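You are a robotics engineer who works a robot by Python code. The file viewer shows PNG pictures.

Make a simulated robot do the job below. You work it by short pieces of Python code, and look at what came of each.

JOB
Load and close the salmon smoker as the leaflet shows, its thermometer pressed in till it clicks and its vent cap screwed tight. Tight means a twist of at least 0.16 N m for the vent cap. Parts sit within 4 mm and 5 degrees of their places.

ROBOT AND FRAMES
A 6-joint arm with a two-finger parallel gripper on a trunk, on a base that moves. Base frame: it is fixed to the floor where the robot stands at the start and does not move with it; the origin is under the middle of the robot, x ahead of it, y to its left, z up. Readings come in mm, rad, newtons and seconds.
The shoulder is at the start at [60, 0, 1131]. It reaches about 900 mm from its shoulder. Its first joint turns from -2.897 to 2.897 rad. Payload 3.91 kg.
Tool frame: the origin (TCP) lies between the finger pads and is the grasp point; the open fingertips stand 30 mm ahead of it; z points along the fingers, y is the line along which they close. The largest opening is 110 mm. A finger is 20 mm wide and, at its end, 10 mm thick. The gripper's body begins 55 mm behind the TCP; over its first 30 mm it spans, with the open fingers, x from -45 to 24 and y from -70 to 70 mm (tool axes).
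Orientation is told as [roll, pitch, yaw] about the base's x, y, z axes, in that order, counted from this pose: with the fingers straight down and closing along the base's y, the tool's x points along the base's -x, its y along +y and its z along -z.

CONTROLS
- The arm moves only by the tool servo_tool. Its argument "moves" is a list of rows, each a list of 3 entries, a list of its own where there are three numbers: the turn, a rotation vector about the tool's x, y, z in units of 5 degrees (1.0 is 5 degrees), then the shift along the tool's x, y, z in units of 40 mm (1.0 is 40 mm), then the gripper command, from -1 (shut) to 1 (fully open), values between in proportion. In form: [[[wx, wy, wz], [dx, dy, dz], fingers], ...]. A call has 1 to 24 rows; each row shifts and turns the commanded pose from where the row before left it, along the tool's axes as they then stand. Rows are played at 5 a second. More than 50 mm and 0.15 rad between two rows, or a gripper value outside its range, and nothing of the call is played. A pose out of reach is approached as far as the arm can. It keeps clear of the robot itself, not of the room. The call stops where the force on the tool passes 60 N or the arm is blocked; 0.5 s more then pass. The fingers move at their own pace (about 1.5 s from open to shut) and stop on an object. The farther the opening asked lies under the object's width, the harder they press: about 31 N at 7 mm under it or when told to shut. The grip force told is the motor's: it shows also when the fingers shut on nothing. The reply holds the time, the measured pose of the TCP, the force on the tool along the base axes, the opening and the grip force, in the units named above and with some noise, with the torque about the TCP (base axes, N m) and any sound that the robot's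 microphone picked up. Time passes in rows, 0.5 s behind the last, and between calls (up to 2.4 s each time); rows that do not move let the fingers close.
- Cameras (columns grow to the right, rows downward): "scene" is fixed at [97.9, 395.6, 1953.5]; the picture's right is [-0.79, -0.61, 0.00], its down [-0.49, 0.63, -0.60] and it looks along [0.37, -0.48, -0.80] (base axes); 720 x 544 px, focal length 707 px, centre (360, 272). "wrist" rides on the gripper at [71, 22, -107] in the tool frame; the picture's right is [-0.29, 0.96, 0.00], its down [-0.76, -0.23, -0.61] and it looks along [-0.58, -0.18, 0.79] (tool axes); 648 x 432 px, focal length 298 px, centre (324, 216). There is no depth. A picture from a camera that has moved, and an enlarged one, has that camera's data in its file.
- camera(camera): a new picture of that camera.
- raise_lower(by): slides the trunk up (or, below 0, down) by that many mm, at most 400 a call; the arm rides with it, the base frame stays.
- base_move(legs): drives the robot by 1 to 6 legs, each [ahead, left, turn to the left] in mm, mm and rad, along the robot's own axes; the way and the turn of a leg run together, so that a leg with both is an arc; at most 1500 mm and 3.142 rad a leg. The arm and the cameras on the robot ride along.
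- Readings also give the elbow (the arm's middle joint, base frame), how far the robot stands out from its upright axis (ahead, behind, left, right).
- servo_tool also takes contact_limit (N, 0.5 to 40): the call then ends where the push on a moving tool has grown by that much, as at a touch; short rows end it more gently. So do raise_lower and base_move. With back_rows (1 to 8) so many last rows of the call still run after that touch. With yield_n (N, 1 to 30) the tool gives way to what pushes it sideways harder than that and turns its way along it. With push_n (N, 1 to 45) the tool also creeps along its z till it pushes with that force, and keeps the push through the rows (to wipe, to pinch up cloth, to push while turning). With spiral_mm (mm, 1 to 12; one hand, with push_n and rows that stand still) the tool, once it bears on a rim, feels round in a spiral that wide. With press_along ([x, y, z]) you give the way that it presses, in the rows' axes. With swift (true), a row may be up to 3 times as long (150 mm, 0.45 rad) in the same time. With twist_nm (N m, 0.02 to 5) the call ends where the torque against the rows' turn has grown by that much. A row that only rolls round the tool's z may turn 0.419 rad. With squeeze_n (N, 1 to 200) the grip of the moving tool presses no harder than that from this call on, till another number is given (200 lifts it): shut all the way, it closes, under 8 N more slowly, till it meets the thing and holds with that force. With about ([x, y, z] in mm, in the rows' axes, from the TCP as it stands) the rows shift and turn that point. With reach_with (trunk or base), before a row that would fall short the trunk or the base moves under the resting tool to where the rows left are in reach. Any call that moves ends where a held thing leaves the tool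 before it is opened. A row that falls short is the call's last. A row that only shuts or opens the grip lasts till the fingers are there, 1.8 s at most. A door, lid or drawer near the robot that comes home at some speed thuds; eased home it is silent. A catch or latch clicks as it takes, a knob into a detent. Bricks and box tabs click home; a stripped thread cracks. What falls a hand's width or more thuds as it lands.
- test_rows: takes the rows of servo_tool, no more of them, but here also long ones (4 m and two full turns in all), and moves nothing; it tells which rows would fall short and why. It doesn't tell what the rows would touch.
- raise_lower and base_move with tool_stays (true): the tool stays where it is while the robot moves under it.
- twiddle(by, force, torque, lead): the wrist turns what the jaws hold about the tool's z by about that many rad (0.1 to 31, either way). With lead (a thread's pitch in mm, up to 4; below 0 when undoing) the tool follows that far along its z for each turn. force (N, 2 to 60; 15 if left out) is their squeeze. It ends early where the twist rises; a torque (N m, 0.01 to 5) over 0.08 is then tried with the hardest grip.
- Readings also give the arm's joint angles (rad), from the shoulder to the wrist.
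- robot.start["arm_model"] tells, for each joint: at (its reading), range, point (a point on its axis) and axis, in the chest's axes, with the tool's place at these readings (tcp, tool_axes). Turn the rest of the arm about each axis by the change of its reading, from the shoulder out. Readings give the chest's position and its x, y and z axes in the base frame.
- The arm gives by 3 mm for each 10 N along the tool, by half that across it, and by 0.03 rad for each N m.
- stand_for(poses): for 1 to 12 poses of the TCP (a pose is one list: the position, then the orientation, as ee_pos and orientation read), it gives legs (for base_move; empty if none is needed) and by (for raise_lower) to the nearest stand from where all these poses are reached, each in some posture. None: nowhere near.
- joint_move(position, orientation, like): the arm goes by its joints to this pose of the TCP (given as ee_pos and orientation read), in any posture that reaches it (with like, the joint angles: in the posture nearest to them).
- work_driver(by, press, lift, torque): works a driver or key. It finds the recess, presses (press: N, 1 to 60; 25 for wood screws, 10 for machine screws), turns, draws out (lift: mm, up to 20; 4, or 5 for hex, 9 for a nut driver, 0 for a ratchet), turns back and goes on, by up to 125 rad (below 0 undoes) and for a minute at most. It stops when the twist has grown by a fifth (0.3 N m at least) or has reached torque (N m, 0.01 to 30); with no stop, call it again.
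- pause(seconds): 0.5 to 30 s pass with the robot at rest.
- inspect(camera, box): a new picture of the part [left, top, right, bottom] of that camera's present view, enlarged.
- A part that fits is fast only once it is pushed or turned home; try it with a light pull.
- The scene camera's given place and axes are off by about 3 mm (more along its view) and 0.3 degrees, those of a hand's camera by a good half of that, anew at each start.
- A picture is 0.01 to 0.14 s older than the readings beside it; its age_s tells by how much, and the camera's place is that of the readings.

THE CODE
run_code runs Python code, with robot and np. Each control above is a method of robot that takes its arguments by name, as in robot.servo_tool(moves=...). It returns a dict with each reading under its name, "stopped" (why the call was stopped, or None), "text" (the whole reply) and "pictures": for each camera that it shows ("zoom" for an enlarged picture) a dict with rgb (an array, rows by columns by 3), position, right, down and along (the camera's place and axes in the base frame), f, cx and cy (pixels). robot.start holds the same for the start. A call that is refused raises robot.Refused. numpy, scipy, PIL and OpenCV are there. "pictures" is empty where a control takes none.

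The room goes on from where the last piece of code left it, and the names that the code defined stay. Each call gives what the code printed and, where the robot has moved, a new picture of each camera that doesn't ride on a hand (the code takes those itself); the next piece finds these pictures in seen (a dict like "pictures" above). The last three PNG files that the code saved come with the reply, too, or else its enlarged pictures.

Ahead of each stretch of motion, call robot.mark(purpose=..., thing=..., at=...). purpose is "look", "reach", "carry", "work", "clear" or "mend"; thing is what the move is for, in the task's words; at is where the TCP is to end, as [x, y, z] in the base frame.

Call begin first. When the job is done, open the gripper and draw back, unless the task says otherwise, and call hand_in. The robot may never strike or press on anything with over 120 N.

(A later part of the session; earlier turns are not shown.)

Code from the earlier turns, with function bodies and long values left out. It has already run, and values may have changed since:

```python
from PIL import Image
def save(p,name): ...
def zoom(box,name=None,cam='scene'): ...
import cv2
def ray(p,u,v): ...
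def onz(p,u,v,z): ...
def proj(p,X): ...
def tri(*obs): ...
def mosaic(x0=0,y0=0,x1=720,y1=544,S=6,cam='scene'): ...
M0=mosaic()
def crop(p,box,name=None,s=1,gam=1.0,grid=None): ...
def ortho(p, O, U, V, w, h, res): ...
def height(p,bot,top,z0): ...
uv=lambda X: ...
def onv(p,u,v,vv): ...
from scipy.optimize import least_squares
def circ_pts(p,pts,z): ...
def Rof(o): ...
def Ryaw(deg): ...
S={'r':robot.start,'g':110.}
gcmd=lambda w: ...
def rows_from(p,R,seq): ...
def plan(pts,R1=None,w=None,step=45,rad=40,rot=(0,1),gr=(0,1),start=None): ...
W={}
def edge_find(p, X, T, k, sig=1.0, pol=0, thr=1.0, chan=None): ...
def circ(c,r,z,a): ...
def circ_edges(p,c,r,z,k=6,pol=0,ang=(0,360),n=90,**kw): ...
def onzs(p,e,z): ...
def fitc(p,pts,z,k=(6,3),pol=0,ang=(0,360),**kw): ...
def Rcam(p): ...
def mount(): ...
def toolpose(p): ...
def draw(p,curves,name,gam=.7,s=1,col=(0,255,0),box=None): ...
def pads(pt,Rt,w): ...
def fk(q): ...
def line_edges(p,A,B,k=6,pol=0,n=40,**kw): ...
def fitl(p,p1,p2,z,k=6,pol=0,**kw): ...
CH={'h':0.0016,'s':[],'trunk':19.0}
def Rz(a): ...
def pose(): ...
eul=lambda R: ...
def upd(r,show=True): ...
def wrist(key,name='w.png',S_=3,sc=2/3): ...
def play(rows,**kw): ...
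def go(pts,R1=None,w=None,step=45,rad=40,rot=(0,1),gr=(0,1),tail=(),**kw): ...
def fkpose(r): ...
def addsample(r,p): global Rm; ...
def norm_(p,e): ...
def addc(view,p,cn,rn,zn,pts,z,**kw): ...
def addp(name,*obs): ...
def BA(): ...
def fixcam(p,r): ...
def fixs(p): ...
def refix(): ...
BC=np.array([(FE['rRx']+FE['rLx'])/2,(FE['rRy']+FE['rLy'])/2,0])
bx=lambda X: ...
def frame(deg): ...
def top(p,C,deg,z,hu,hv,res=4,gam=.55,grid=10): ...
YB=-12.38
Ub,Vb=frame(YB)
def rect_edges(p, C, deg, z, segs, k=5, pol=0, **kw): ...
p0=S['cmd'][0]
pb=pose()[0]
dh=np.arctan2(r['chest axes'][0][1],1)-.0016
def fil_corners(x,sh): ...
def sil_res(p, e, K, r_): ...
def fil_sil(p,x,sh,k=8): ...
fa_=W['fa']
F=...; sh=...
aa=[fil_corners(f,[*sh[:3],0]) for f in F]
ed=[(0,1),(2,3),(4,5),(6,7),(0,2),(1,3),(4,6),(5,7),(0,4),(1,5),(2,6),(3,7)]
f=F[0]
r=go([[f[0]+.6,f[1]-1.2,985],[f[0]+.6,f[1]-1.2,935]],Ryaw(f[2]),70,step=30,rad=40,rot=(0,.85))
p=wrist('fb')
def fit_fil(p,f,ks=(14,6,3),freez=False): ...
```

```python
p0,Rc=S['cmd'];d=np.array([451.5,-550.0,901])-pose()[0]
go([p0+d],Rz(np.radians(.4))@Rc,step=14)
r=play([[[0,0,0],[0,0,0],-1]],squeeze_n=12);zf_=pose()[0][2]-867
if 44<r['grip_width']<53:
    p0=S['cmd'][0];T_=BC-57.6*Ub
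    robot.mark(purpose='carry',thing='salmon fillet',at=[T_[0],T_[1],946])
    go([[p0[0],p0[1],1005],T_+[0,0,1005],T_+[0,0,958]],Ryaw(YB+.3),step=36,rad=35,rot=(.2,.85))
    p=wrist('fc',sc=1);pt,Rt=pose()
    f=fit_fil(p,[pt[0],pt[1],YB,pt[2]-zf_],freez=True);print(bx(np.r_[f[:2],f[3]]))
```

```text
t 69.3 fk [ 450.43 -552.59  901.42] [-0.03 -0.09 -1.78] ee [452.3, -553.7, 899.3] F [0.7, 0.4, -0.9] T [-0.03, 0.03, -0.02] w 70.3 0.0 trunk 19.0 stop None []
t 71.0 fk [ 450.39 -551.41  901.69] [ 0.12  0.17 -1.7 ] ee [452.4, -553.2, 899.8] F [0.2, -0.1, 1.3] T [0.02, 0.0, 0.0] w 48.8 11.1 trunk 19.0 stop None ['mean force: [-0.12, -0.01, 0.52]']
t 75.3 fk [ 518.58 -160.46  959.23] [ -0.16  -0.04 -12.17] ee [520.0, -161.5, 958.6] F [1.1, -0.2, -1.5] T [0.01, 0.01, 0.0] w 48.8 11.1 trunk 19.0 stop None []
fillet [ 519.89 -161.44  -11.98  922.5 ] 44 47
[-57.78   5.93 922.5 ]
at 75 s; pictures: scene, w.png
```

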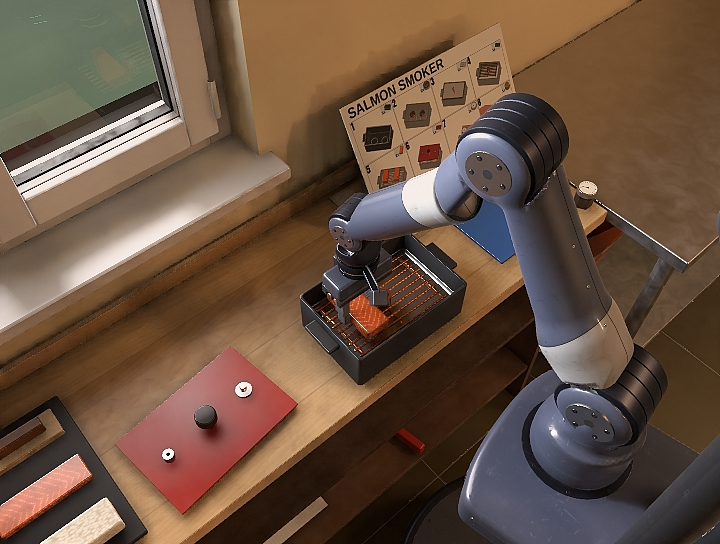

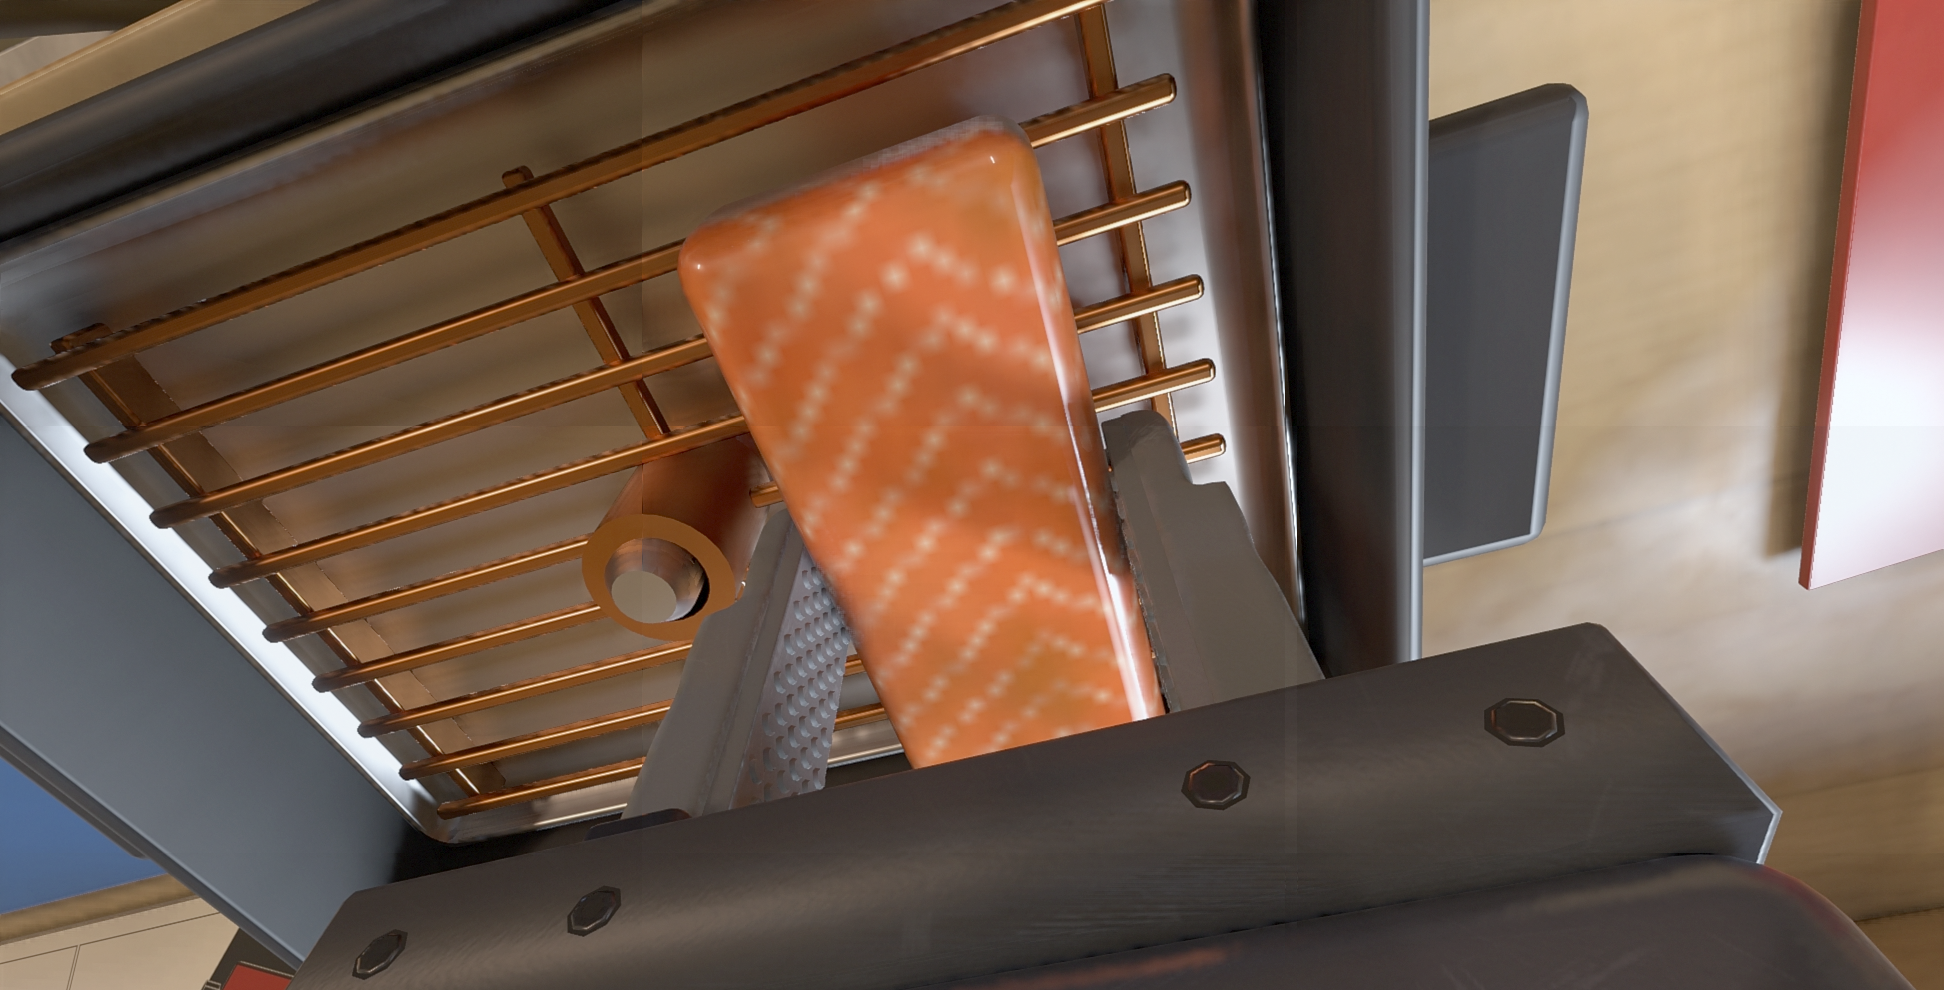

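```python
for z in (930,931.5,933):
    c=fitc(p,[(583,560),(640,514),(734,585),(670,640)],z,k=(3,2));print(z,c[::2],bx(np.r_[c[0][:2],z]))
f=fit_fil(p,[pt[0],pt[1],YB,pt[2]-35.2]);print(bx(np.r_[f[:2],f[3]]))
Image.fromarray(np.vstack([top(p,BC,YB,947,140,95,res=4,gam=.5)[230:],top(p,BC,YB,909.5,140,95,res=4,gam=.5)[100:]])).save('a.png')
zs=fixs(zoom([300,260,440,366]));f2=fit_fil(zs,f,ks=(10,5,3));print(bx(np.r_[f2[:2],f2[3]]))
K=fil_corners(f2,[*sh[:3],0]);draw(zs,[[K[i],K[j]] for i,j in ed],'b.png',s=1.3);
```

```text
930 (array([ 503.4 , -217.1 ,   13.74]), (70, 0.06)) [  0.13   1.75 930.  ]
931.5 (array([ 502.85, -216.08,   13.59]), (70, 0.06)) [ -0.75   1.   931.5 ]
933 (array([ 502.3 , -215.06,   13.44]), (70, 0.06)) [ -1.63   0.24 933.  ]
fillet [ 519.79 -160.88  -12.07  924.03] 26 28
[-58.3    5.7  924.03]
fillet [ 516.33 -161.16  -12.09  924.03] 27 30
[-57.28   2.39 924.03]
at 75 s; pictures: a.png, b.png
```

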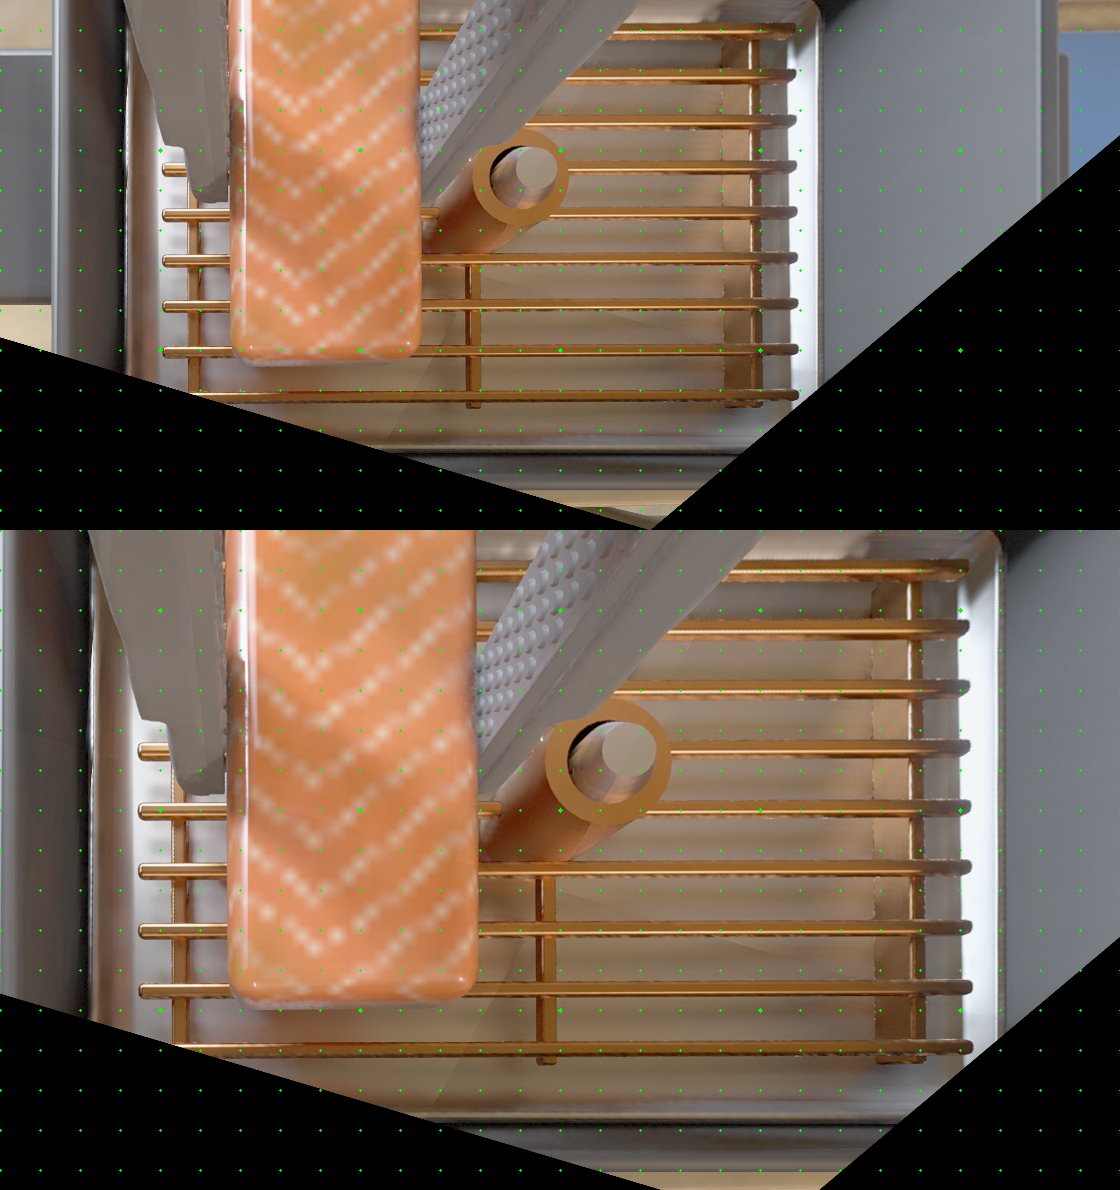

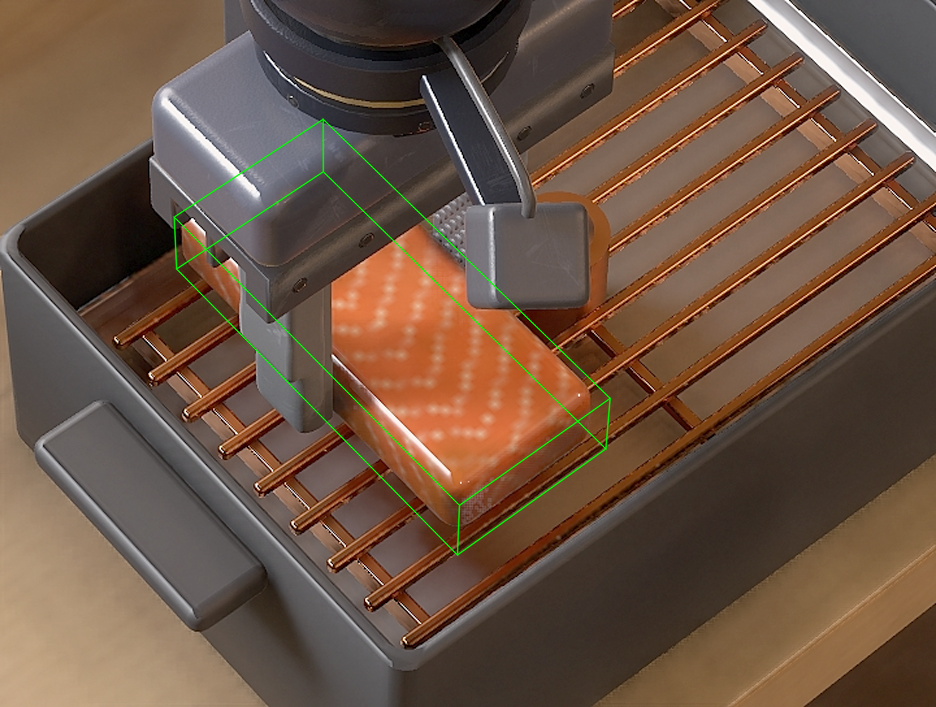

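```python
def smos(box): return fixs(mosaic(*box))
ms=smos([296,224,476,390])
Image.fromarray(top(ms,BC,YB,947,140,95,res=4.5,gam=.55)).save('a.png')
for z in (921,922.5,924):
    f2=fit_fil(ms,[*f[:3],z],ks=(14,6,3));print(bx(np.r_[f2[:2],f2[3]]))
print(np.array(CH['s'][-12:]))
```

```text
fillet [ 517.31 -163.01  -12.21  921.  ] 21 27
[-55.69   3.74 921.  ]
fillet [ 516.8  -162.18  -12.26  922.5 ] 21 28
[-56.39   3.06 922.5 ]
fillet [ 516.27 -161.32  -12.18  924.  ] 23 28
[-57.12   2.37 924.  ]
[[ 0.69 -0.98  0.08]
 [ 0.62 -1.83 -0.84]
 [ 1.14 -2.14  0.22]
 [ 1.66 -2.23 -0.28]
 [ 1.4  -0.61 -2.04]
 [ 0.66 -1.49 -1.81]
 [ 1.87 -1.11 -2.12]
 [ 2.12 -0.47 -2.3 ]
 [ 2.01 -1.79 -1.89]
 [ 1.03 -2.17 -2.94]
 [ 1.42 -1.04 -0.63]
 [ 0.78 -2.27 -0.92]]
at 75 s; pictures: a.png
```

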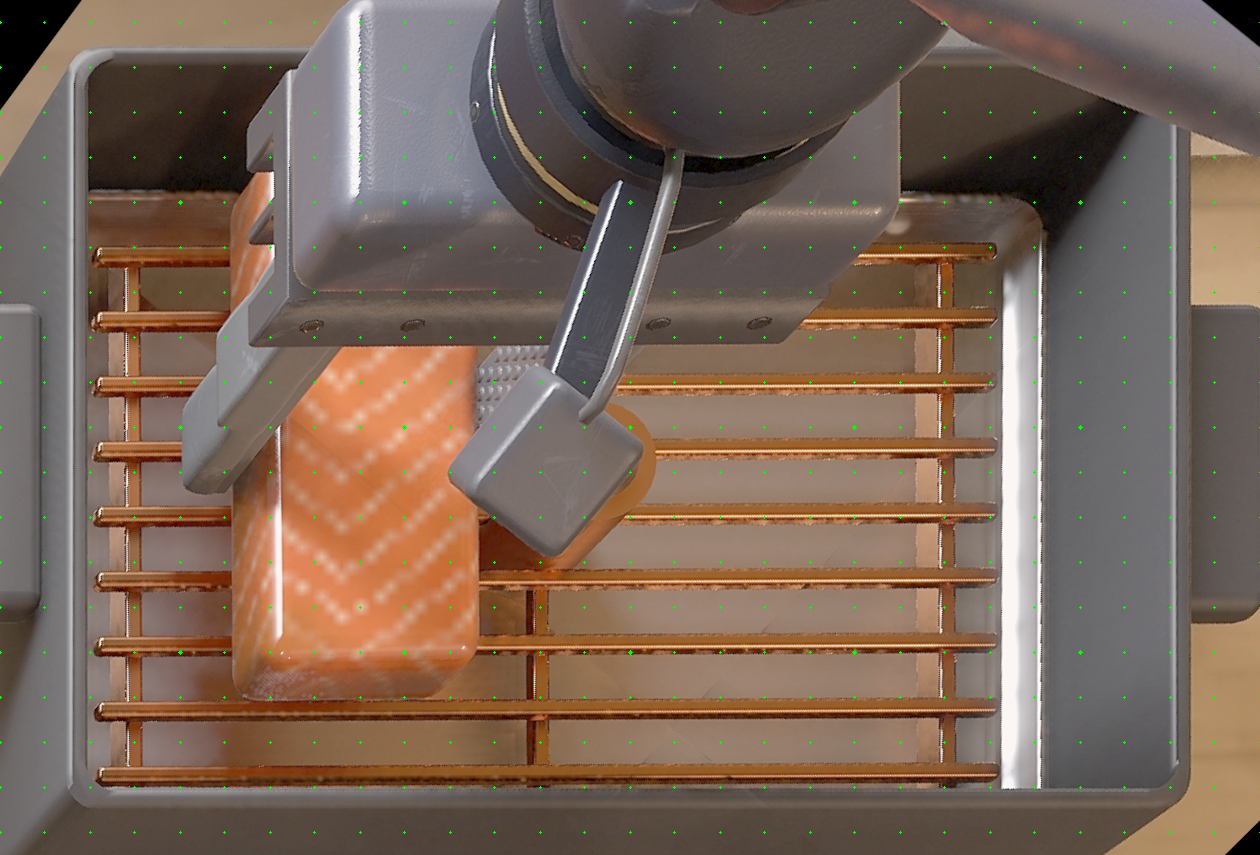

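```python
p0,Rc=S['cmd'];d=-5.6*Vb-.7*Ub
r=go([p0+d+[0,0,-5],p0+d+[0,0,-16]],Rz(np.radians(-.2))@Rc,step=3.5,rad=2,rot=(0,.4),contact_limit=3)
p=wrist('fd');pt,Rt=pose()
def hubpos(p,z=932):
    c=fitc(p,[BC[0]+1,BC[1],13.5],z,k=(14,4,2));h=bx(np.r_[c[0][:2],z]);print('hub',c[::2],h);return h
hubpos(p);print('tcp',bx(pt),'fillet',bx(pt)+[.7,1.4,0])
Image.fromarray(top(p,BC,YB,947.5,140,95,res=4,gam=.5)[230:]).save('a.png')
```

```text
t 77.5 fk [ 512.58 -159.9   944.51] [ -0.25   0.05 -12.6 ] ee [512.4, -161.4, 945.1] F [-1.8, -0.2, -1.9] T [-0.01, 0.0, -0.01] w 48.8 11.2 trunk 19.0 stop stopped in row 7: the force on the tool changed by as much as was asked; the commanded pose now lies on the row's line, as far along as the tool got ["stopped in row 7: the force on the tool changed by as much as was asked; the commanded pose now lies on the row's line, as far along as the tool got"]
hub (array([ 503.16, -215.56,   13.91]), (45, 0.13)) [ -1.33   1.19 932.  ]
tcp [-57.71  -1.55 944.51] fillet [-57.01  -0.15 944.51]
at 77 s; pictures: scene, w.png, a.png
```

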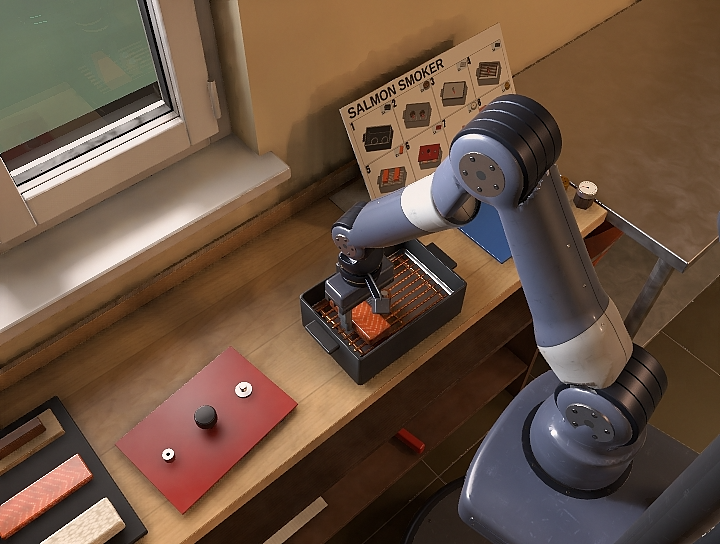

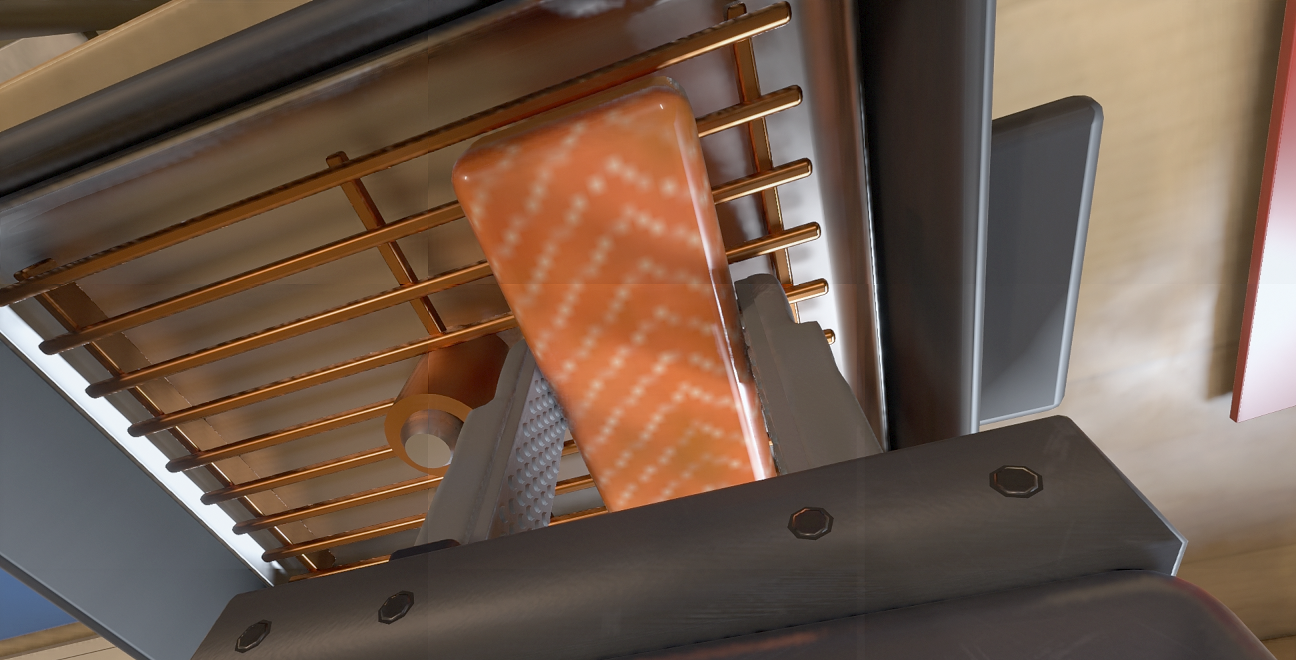

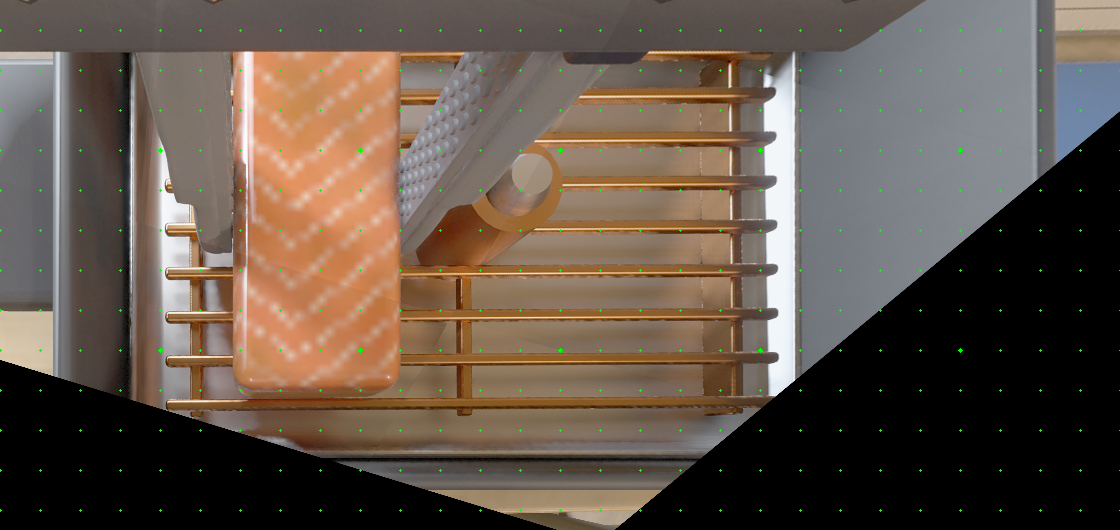

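```python
play([[[0,0,0],[0,1.5/40,-0.3/40],-1],[[0,0,0],[0,0,0.8/40],-1]])
robot.mark(purpose='clear',thing='salmon fillet',at=[513,-158,1000])
play([[[0,0,0],[0,0,0],gcmd(58)]])
p=wrist('fe',None);hubpos(p);print('tcp',bx(pose()[0]))
f=F[1];T_=np.array([f[0]+1,f[1]-1.5,0]);p0=S['cmd'][0]
robot.mark(purpose='reach',thing='second salmon fillet',at=[T_[0],T_[1],901])
go([[p0[0],p0[1],1005],T_+[0,0,1005],T_+[0,0,937]],Ryaw(f[2]),68,step=42,rad=32,rot=(.2,.85),gr=(.2,.6))
p=wrist('ga',sc=1);f2=fit_fil(p,[T_[0],T_[1],f[2],867.5],freez=True)
ms=smos([296,224,476,390]);Image.fromarray(top(ms,BC,YB,935,140,95,res=4.5,gam=.55)).save('a.png')
```

```text
t 78.1 fk [ 512.5  -157.84  944.65] [ -0.25   0.05 -12.6 ] ee [514.0, -159.1, 944.6] F [0.4, -1.2, 0.6] T [0.02, 0.03, 0.02] w 48.8 11.0 trunk 19.0 stop None []
t 78.6 fk [ 512.21 -158.62  943.78] [ -0.27   0.16 -12.71] ee [512.8, -160.4, 943.9] F [-1.0, 0.4, 0.6] T [-0.03, 0.0, 0.02] w 57.6 0.0 trunk 19.0 stop None ['mean force: [0.07, -0.16, 0.53]']
hub (array([ 501.92, -216.3 ,   13.51]), (54, 0.09)) [ -0.34   0.13 932.  ]
tcp [-58.88  -2.18 943.78]
t 82.8 fk [ 423.03 -637.22  935.19] [  0.17  -0.27 -14.4 ] ee [422.1, -637.9, 934.3] F [0.0, 0.0, -0.1] T [0.02, 0.02, 0.01] w 68.2 0.1 trunk 19.0 stop None []
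fillet [ 423.59 -636.12  -14.66  868.53] 83 83
at 83 s; pictures: scene, w.png, a.png
```

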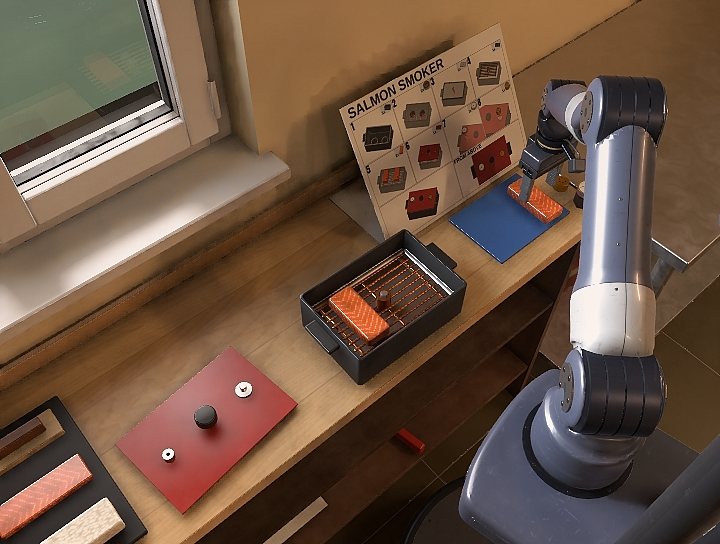

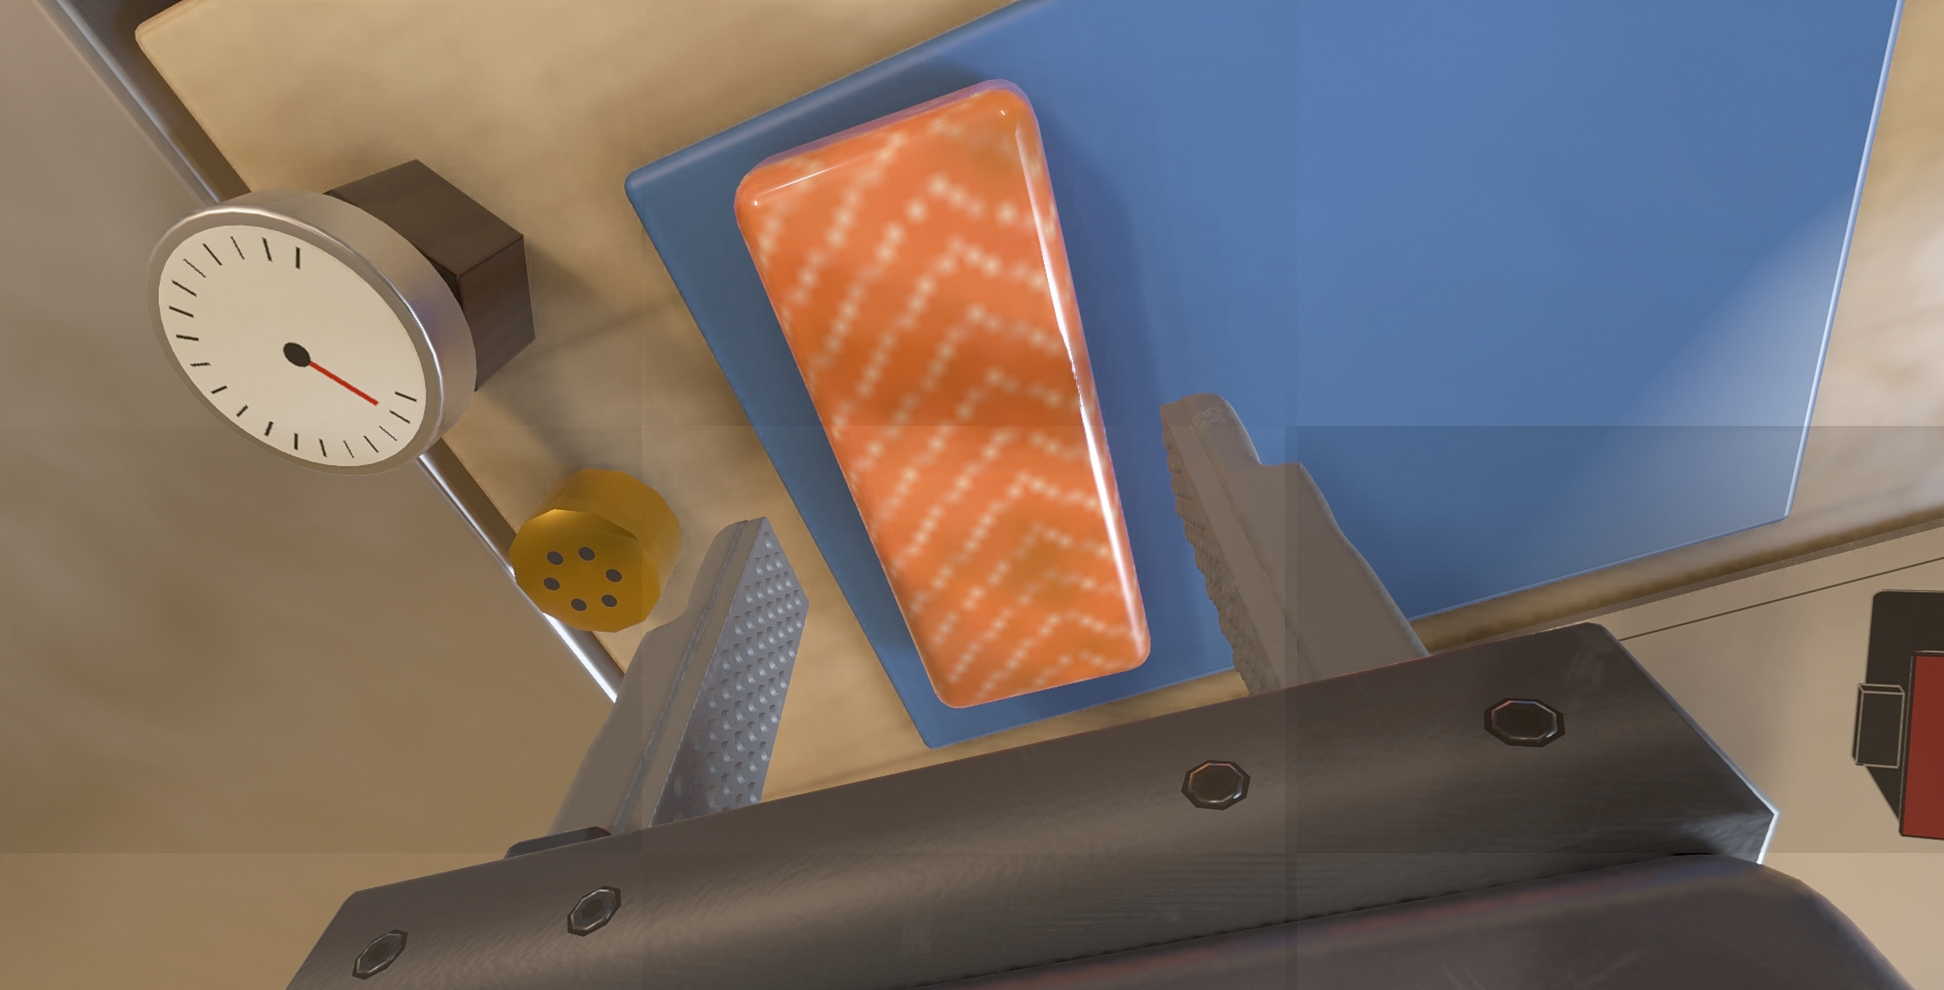

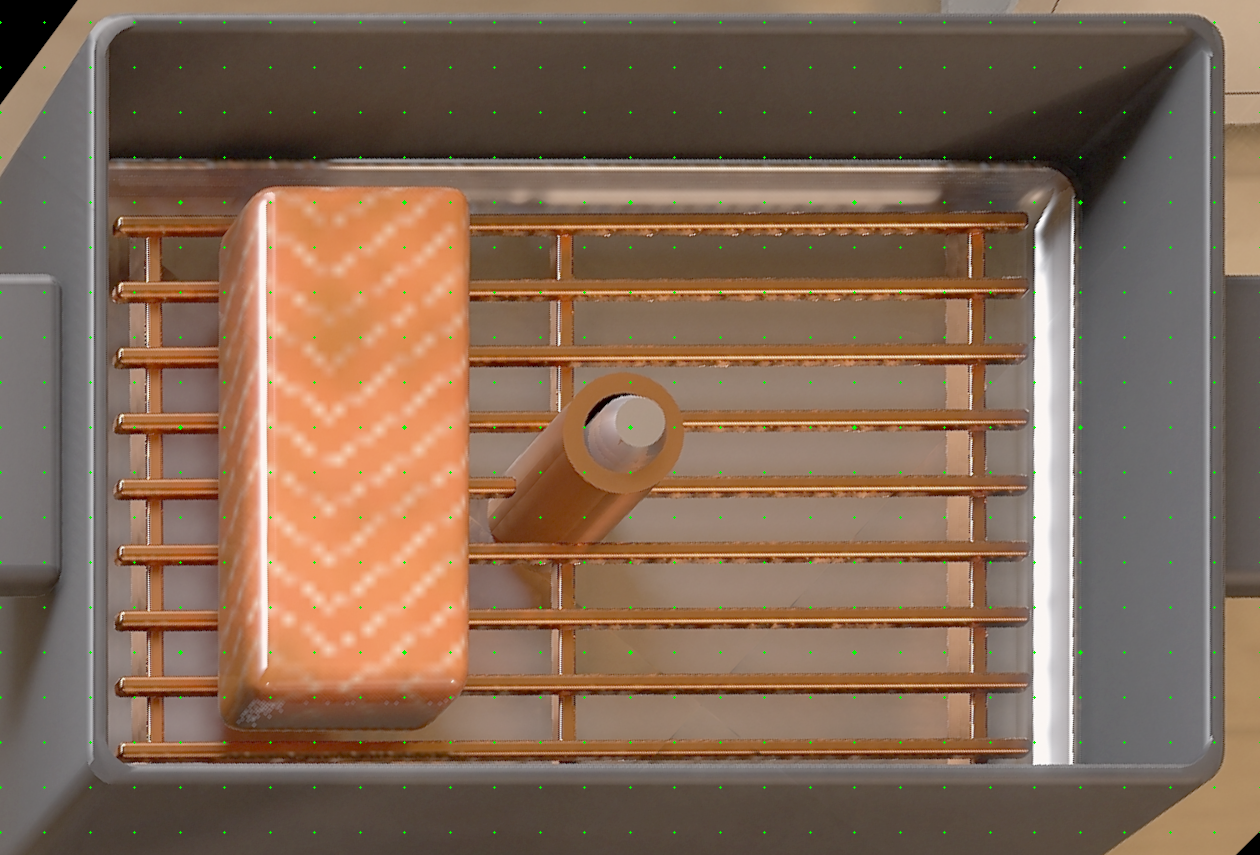

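```python
p0,Rc=S['cmd'];d=np.array([423.6,-636.3,901.5])-pose()[0];d[:2]*=.6
go([p0+d],step=14)
r=play([[[0,0,0],[0,0,0],-1]],squeeze_n=12)
p=wrist('gb',None);pt,Rt=pose();f=fit_fil(p,[pt[0],pt[1],-14.5,867.5]);fo=Rt.T@(np.r_[f[:2],f[3]]-pt);print(fo)
if 44<r['grip_width']<53:
    p0=S['cmd'][0];T_=BC+57.8*Ub-Ryaw(YB)@np.array([fo[0],0,0])
    robot.mark(purpose='carry',thing='second salmon fillet',at=[T_[0],T_[1],945])
    go([[p0[0],p0[1],1005],T_+[0,0,1005],T_+[0,0,956]],Ryaw(YB),step=36,rad=35,rot=(.2,.85))
    p=wrist('gc');pt,Rt=pose()
    f=fit_fil(p,[pt[0],pt[1],YB,pt[2]-35.5]);print(bx(np.r_[f[:2],f[3]]),bx(pt),bx(pt+Rt@fo));hubpos(p)
    Image.fromarray(top(p,BC,YB,947.5,140,95,res=4,gam=.5)[130:]).save('a.png')
```

```text
t 84.2 fk [ 422.48 -635.61  900.62] [  0.32  -0.09 -14.48] ee [424.0, -637.0, 901.3] F [0.5, -0.9, -0.6] T [-0.01, 0.01, -0.03] w 68.2 0.0 trunk 19.0 stop None []
t 85.6 fk [ 422.88 -636.1   901.81] [  0.39   0.   -14.47] ee [423.1, -637.8, 901.2] F [-0.5, -0.5, 0.0] T [-0.02, 0.0, 0.03] w 48.6 9.6 trunk 19.0 stop None ['mean force: [0.17, -0.1, 0.19]']
fillet [ 422.55 -635.45  -14.64  867.5 ] 42 45
[ 0.49  0.31 34.31]
t 89.7 fk [ 487.88 -271.91  952.57] [  0.34   0.13 -12.44] ee [489.8, -274.0, 953.7] F [-0.4, -0.2, -0.9] T [0.01, 0.0, -0.03] w 48.4 11.4 trunk 19.0 stop None []
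fillet [ 489.21 -272.73  -12.83  917.07] 33 38
[ 57.51  -0.18 917.07] [ 56.99  -1.65 952.57] [ 56.47  -2.22 918.26]
hub (array([ 501.83, -216.88,   14.29]), (29, 0.12)) [  0.24   0.18 932.  ]
at 90 s; pictures: scene, w.png, a.png
```

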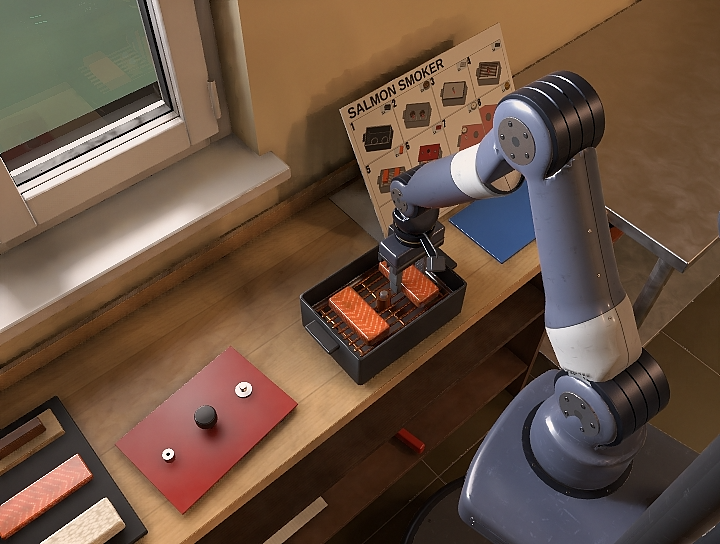

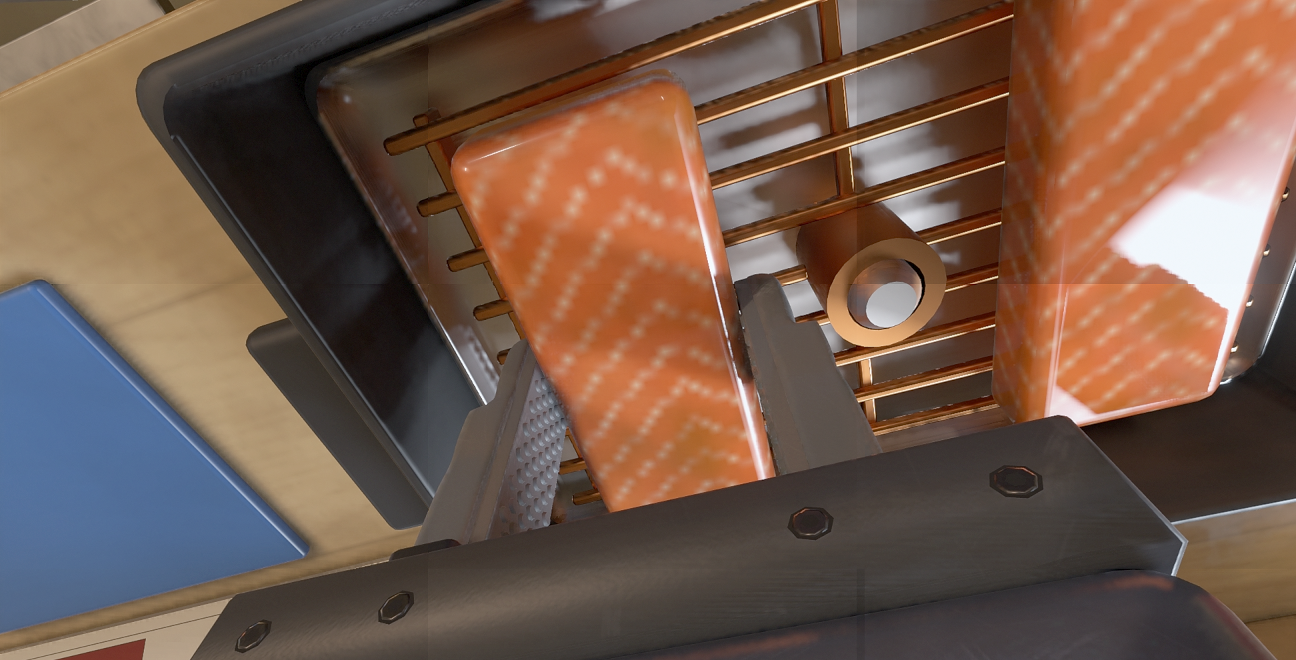

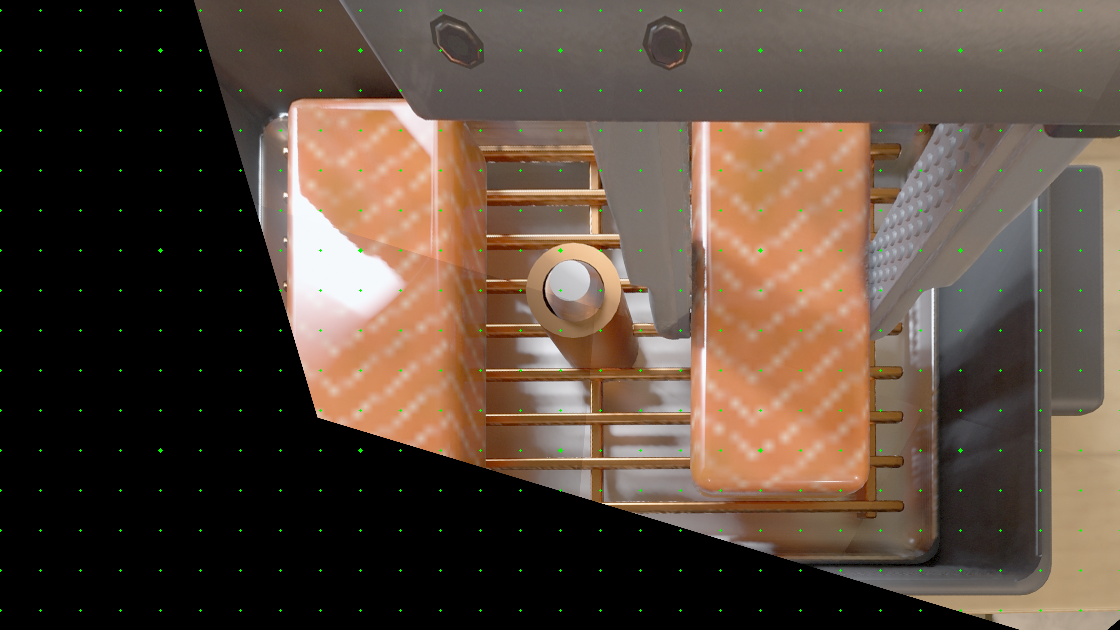

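```python
c=fitc(p,[(1242,440),(1350,358),(1419,420),(1310,520)],932,k=(5,2));print(c[::2],bx(np.r_[c[0][:2],0]))
p0,Rc=S['cmd'];d=-.3*Vb-.7*Ub
r=go([p0+d+[0,0,-2],p0+d+[0,0,-9]],Rz(np.radians(.3))@Rc,step=2.5,rad=1,rot=(0,.4),contact_limit=4)
p=wrist('gd');pt,Rt=pose()
c=fitc(p,c[0],932,k=(8,4,2));print('hub',c[::2],bx(np.r_[c[0][:2],0]))
f=fit_fil(p,[pt[0]+1,pt[1]-.5,YB,pt[2]-35.5]);print(bx(np.r_[f[:2],f[3]]),bx(pt))
Image.fromarray(top(p,BC,YB,947.5,140,95,res=4,gam=.5)[130:]).save('a.png')
Image.fromarray(top(M0,[604,137],-4,869.3,145,105,res=4.4,gam=.7)).save('b.png')
```

```text
(array([ 500.48, -215.27,   13.46]), (89, 0.04)) [-1.03 -1.49  0.  ]
t 91.2 fk [ 488.65 -271.38  946.07] [  0.33   0.07 -12.45] ee [489.0, -274.5, 947.0] F [-0.6, 0.1, -1.9] T [0.03, -0.03, 0.04] w 48.4 11.5 trunk 19.0 stop None []
hub (array([ 501.07, -214.97,   13.49]), (89, 0.04)) [-1.45 -0.97  0.  ]
fillet [ 490.26 -272.    -12.47  910.57] 21 22
[ 56.56   0.69 910.57] [ 56.3   -1.01 946.07]
at 91 s; pictures: scene, w.png, a.png, b.png
```

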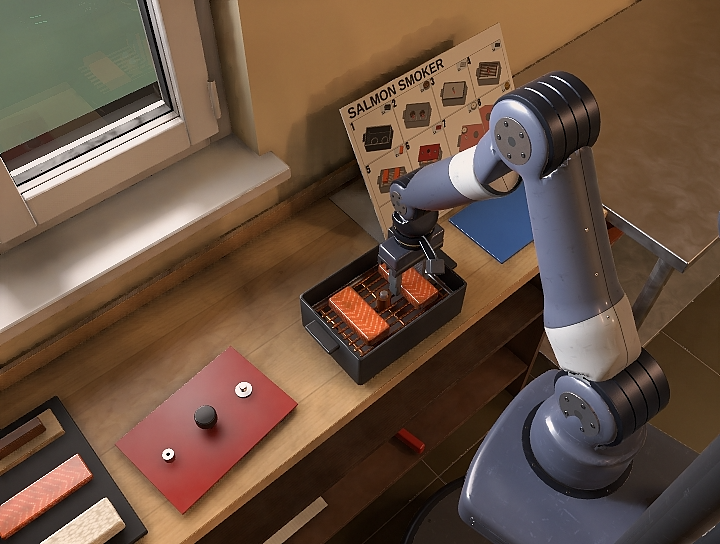

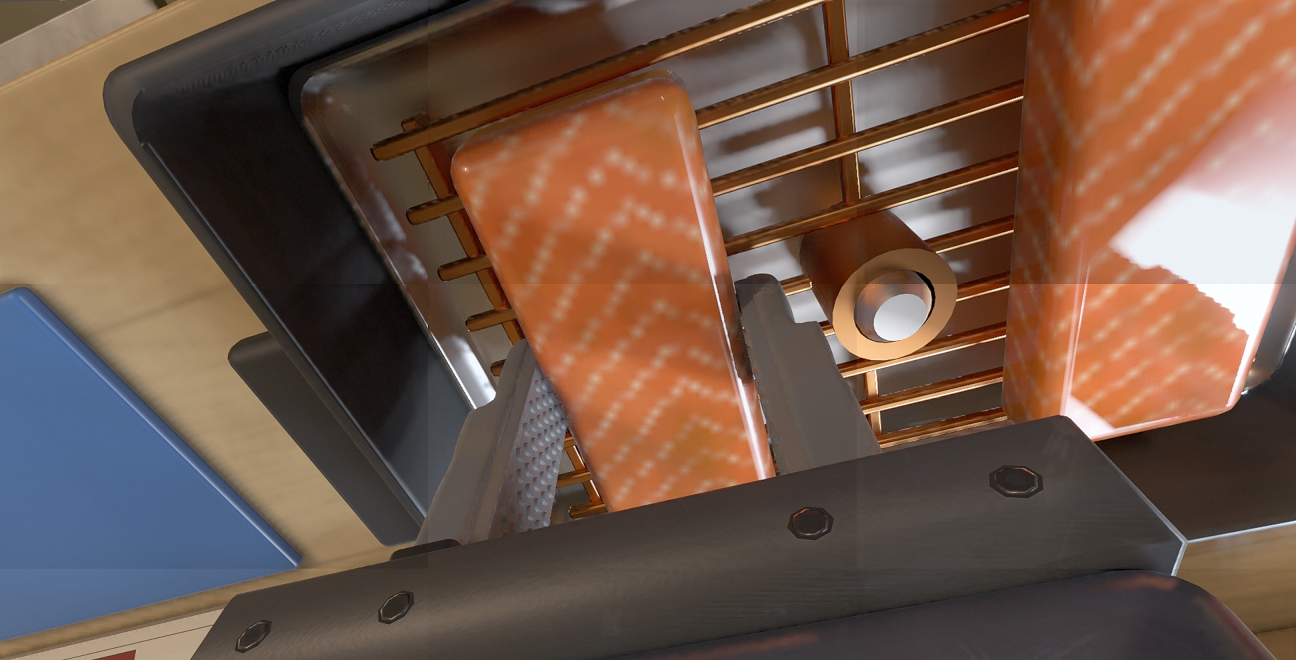

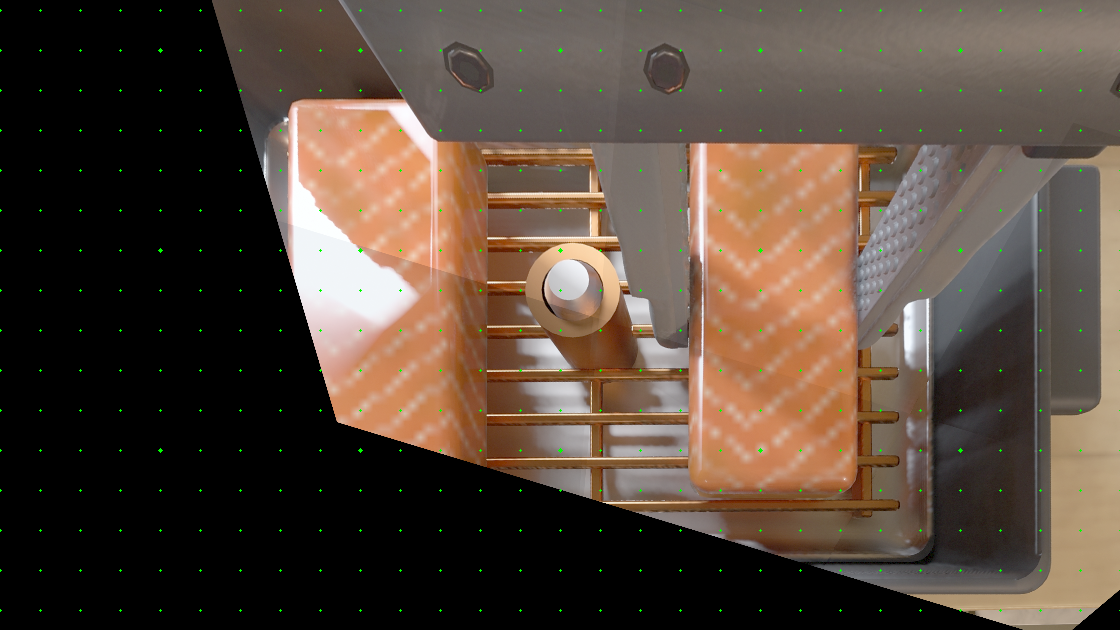

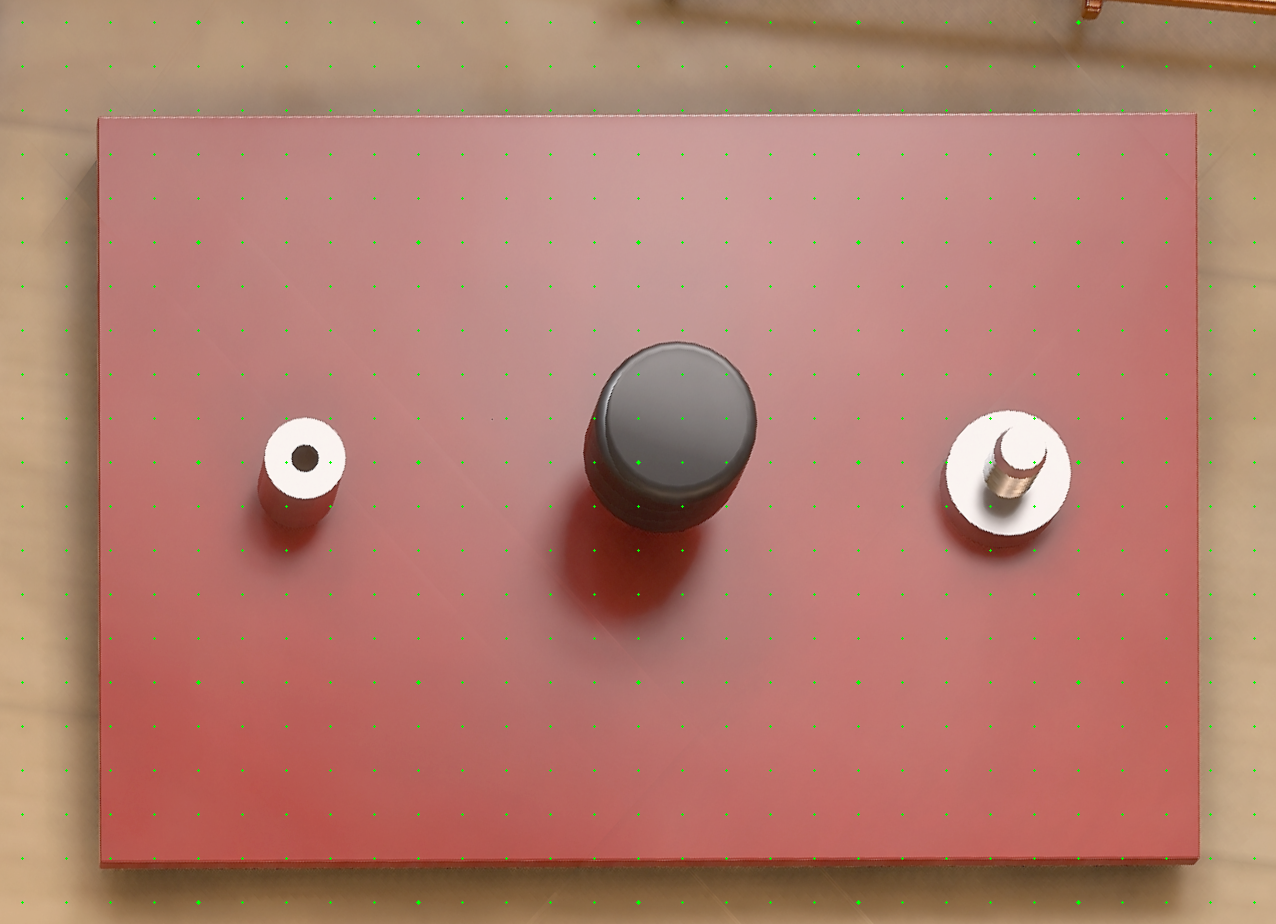

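```python
play([[[0,0,0],[0.4/40,0,1.2/40],-1],[[0,0,0],[0,0,0.8/40],-1]],contact_limit=4)
robot.mark(purpose='clear',thing='second salmon fillet',at=[489,-272,1000])
play([[[0,0,0],[0,0,0],gcmd(58)]])
LC=np.array([598,134.9,0]);p0=S['cmd'][0]
robot.mark(purpose='reach',thing='lid',at=[598,135,906])
go([[p0[0],p0[1],1003],[560,0,1003],LC+[0,0,985],LC+[0,0,948]],Ryaw(-3.8),60,step=42,rad=32,rot=(.2,.85),gr=(.2,.6),squeeze_n=200)
p=wrist('la',sc=1)
ms=smos([296,224,476,390]);Image.fromarray(top(ms,BC,YB,923,140,95,res=4.5,gam=.55)).save('a.png')
```

```text
t 91.9 fk [ 487.56 -271.09  944.13] [  0.33   0.07 -12.46] ee [488.6, -273.6, 944.4] F [-0.9, -0.2, -0.7] T [-0.02, -0.03, 0.0] w 48.4 11.1 trunk 19.0 stop None []
t 92.5 fk [ 488.47 -271.35  944.09] [  0.33   0.12 -11.94] ee [490.3, -273.0, 945.6] F [0.4, 0.6, 0.3] T [-0.01, -0.01, -0.03] w 58.5 0.1 trunk 19.0 stop None ['mean force: [0.07, 0.19, -0.3]']
t 96.4 fk [601.42 135.54 950.89] [ 0.15 -0.28 -3.99] ee [599.8, 134.6, 950.1] F [-0.9, -0.7, -0.7] T [0.01, -0.01, 0.01] w 58.5 0.0 trunk 19.0 stop None []
at 96 s; pictures: scene, w.png, a.png
```

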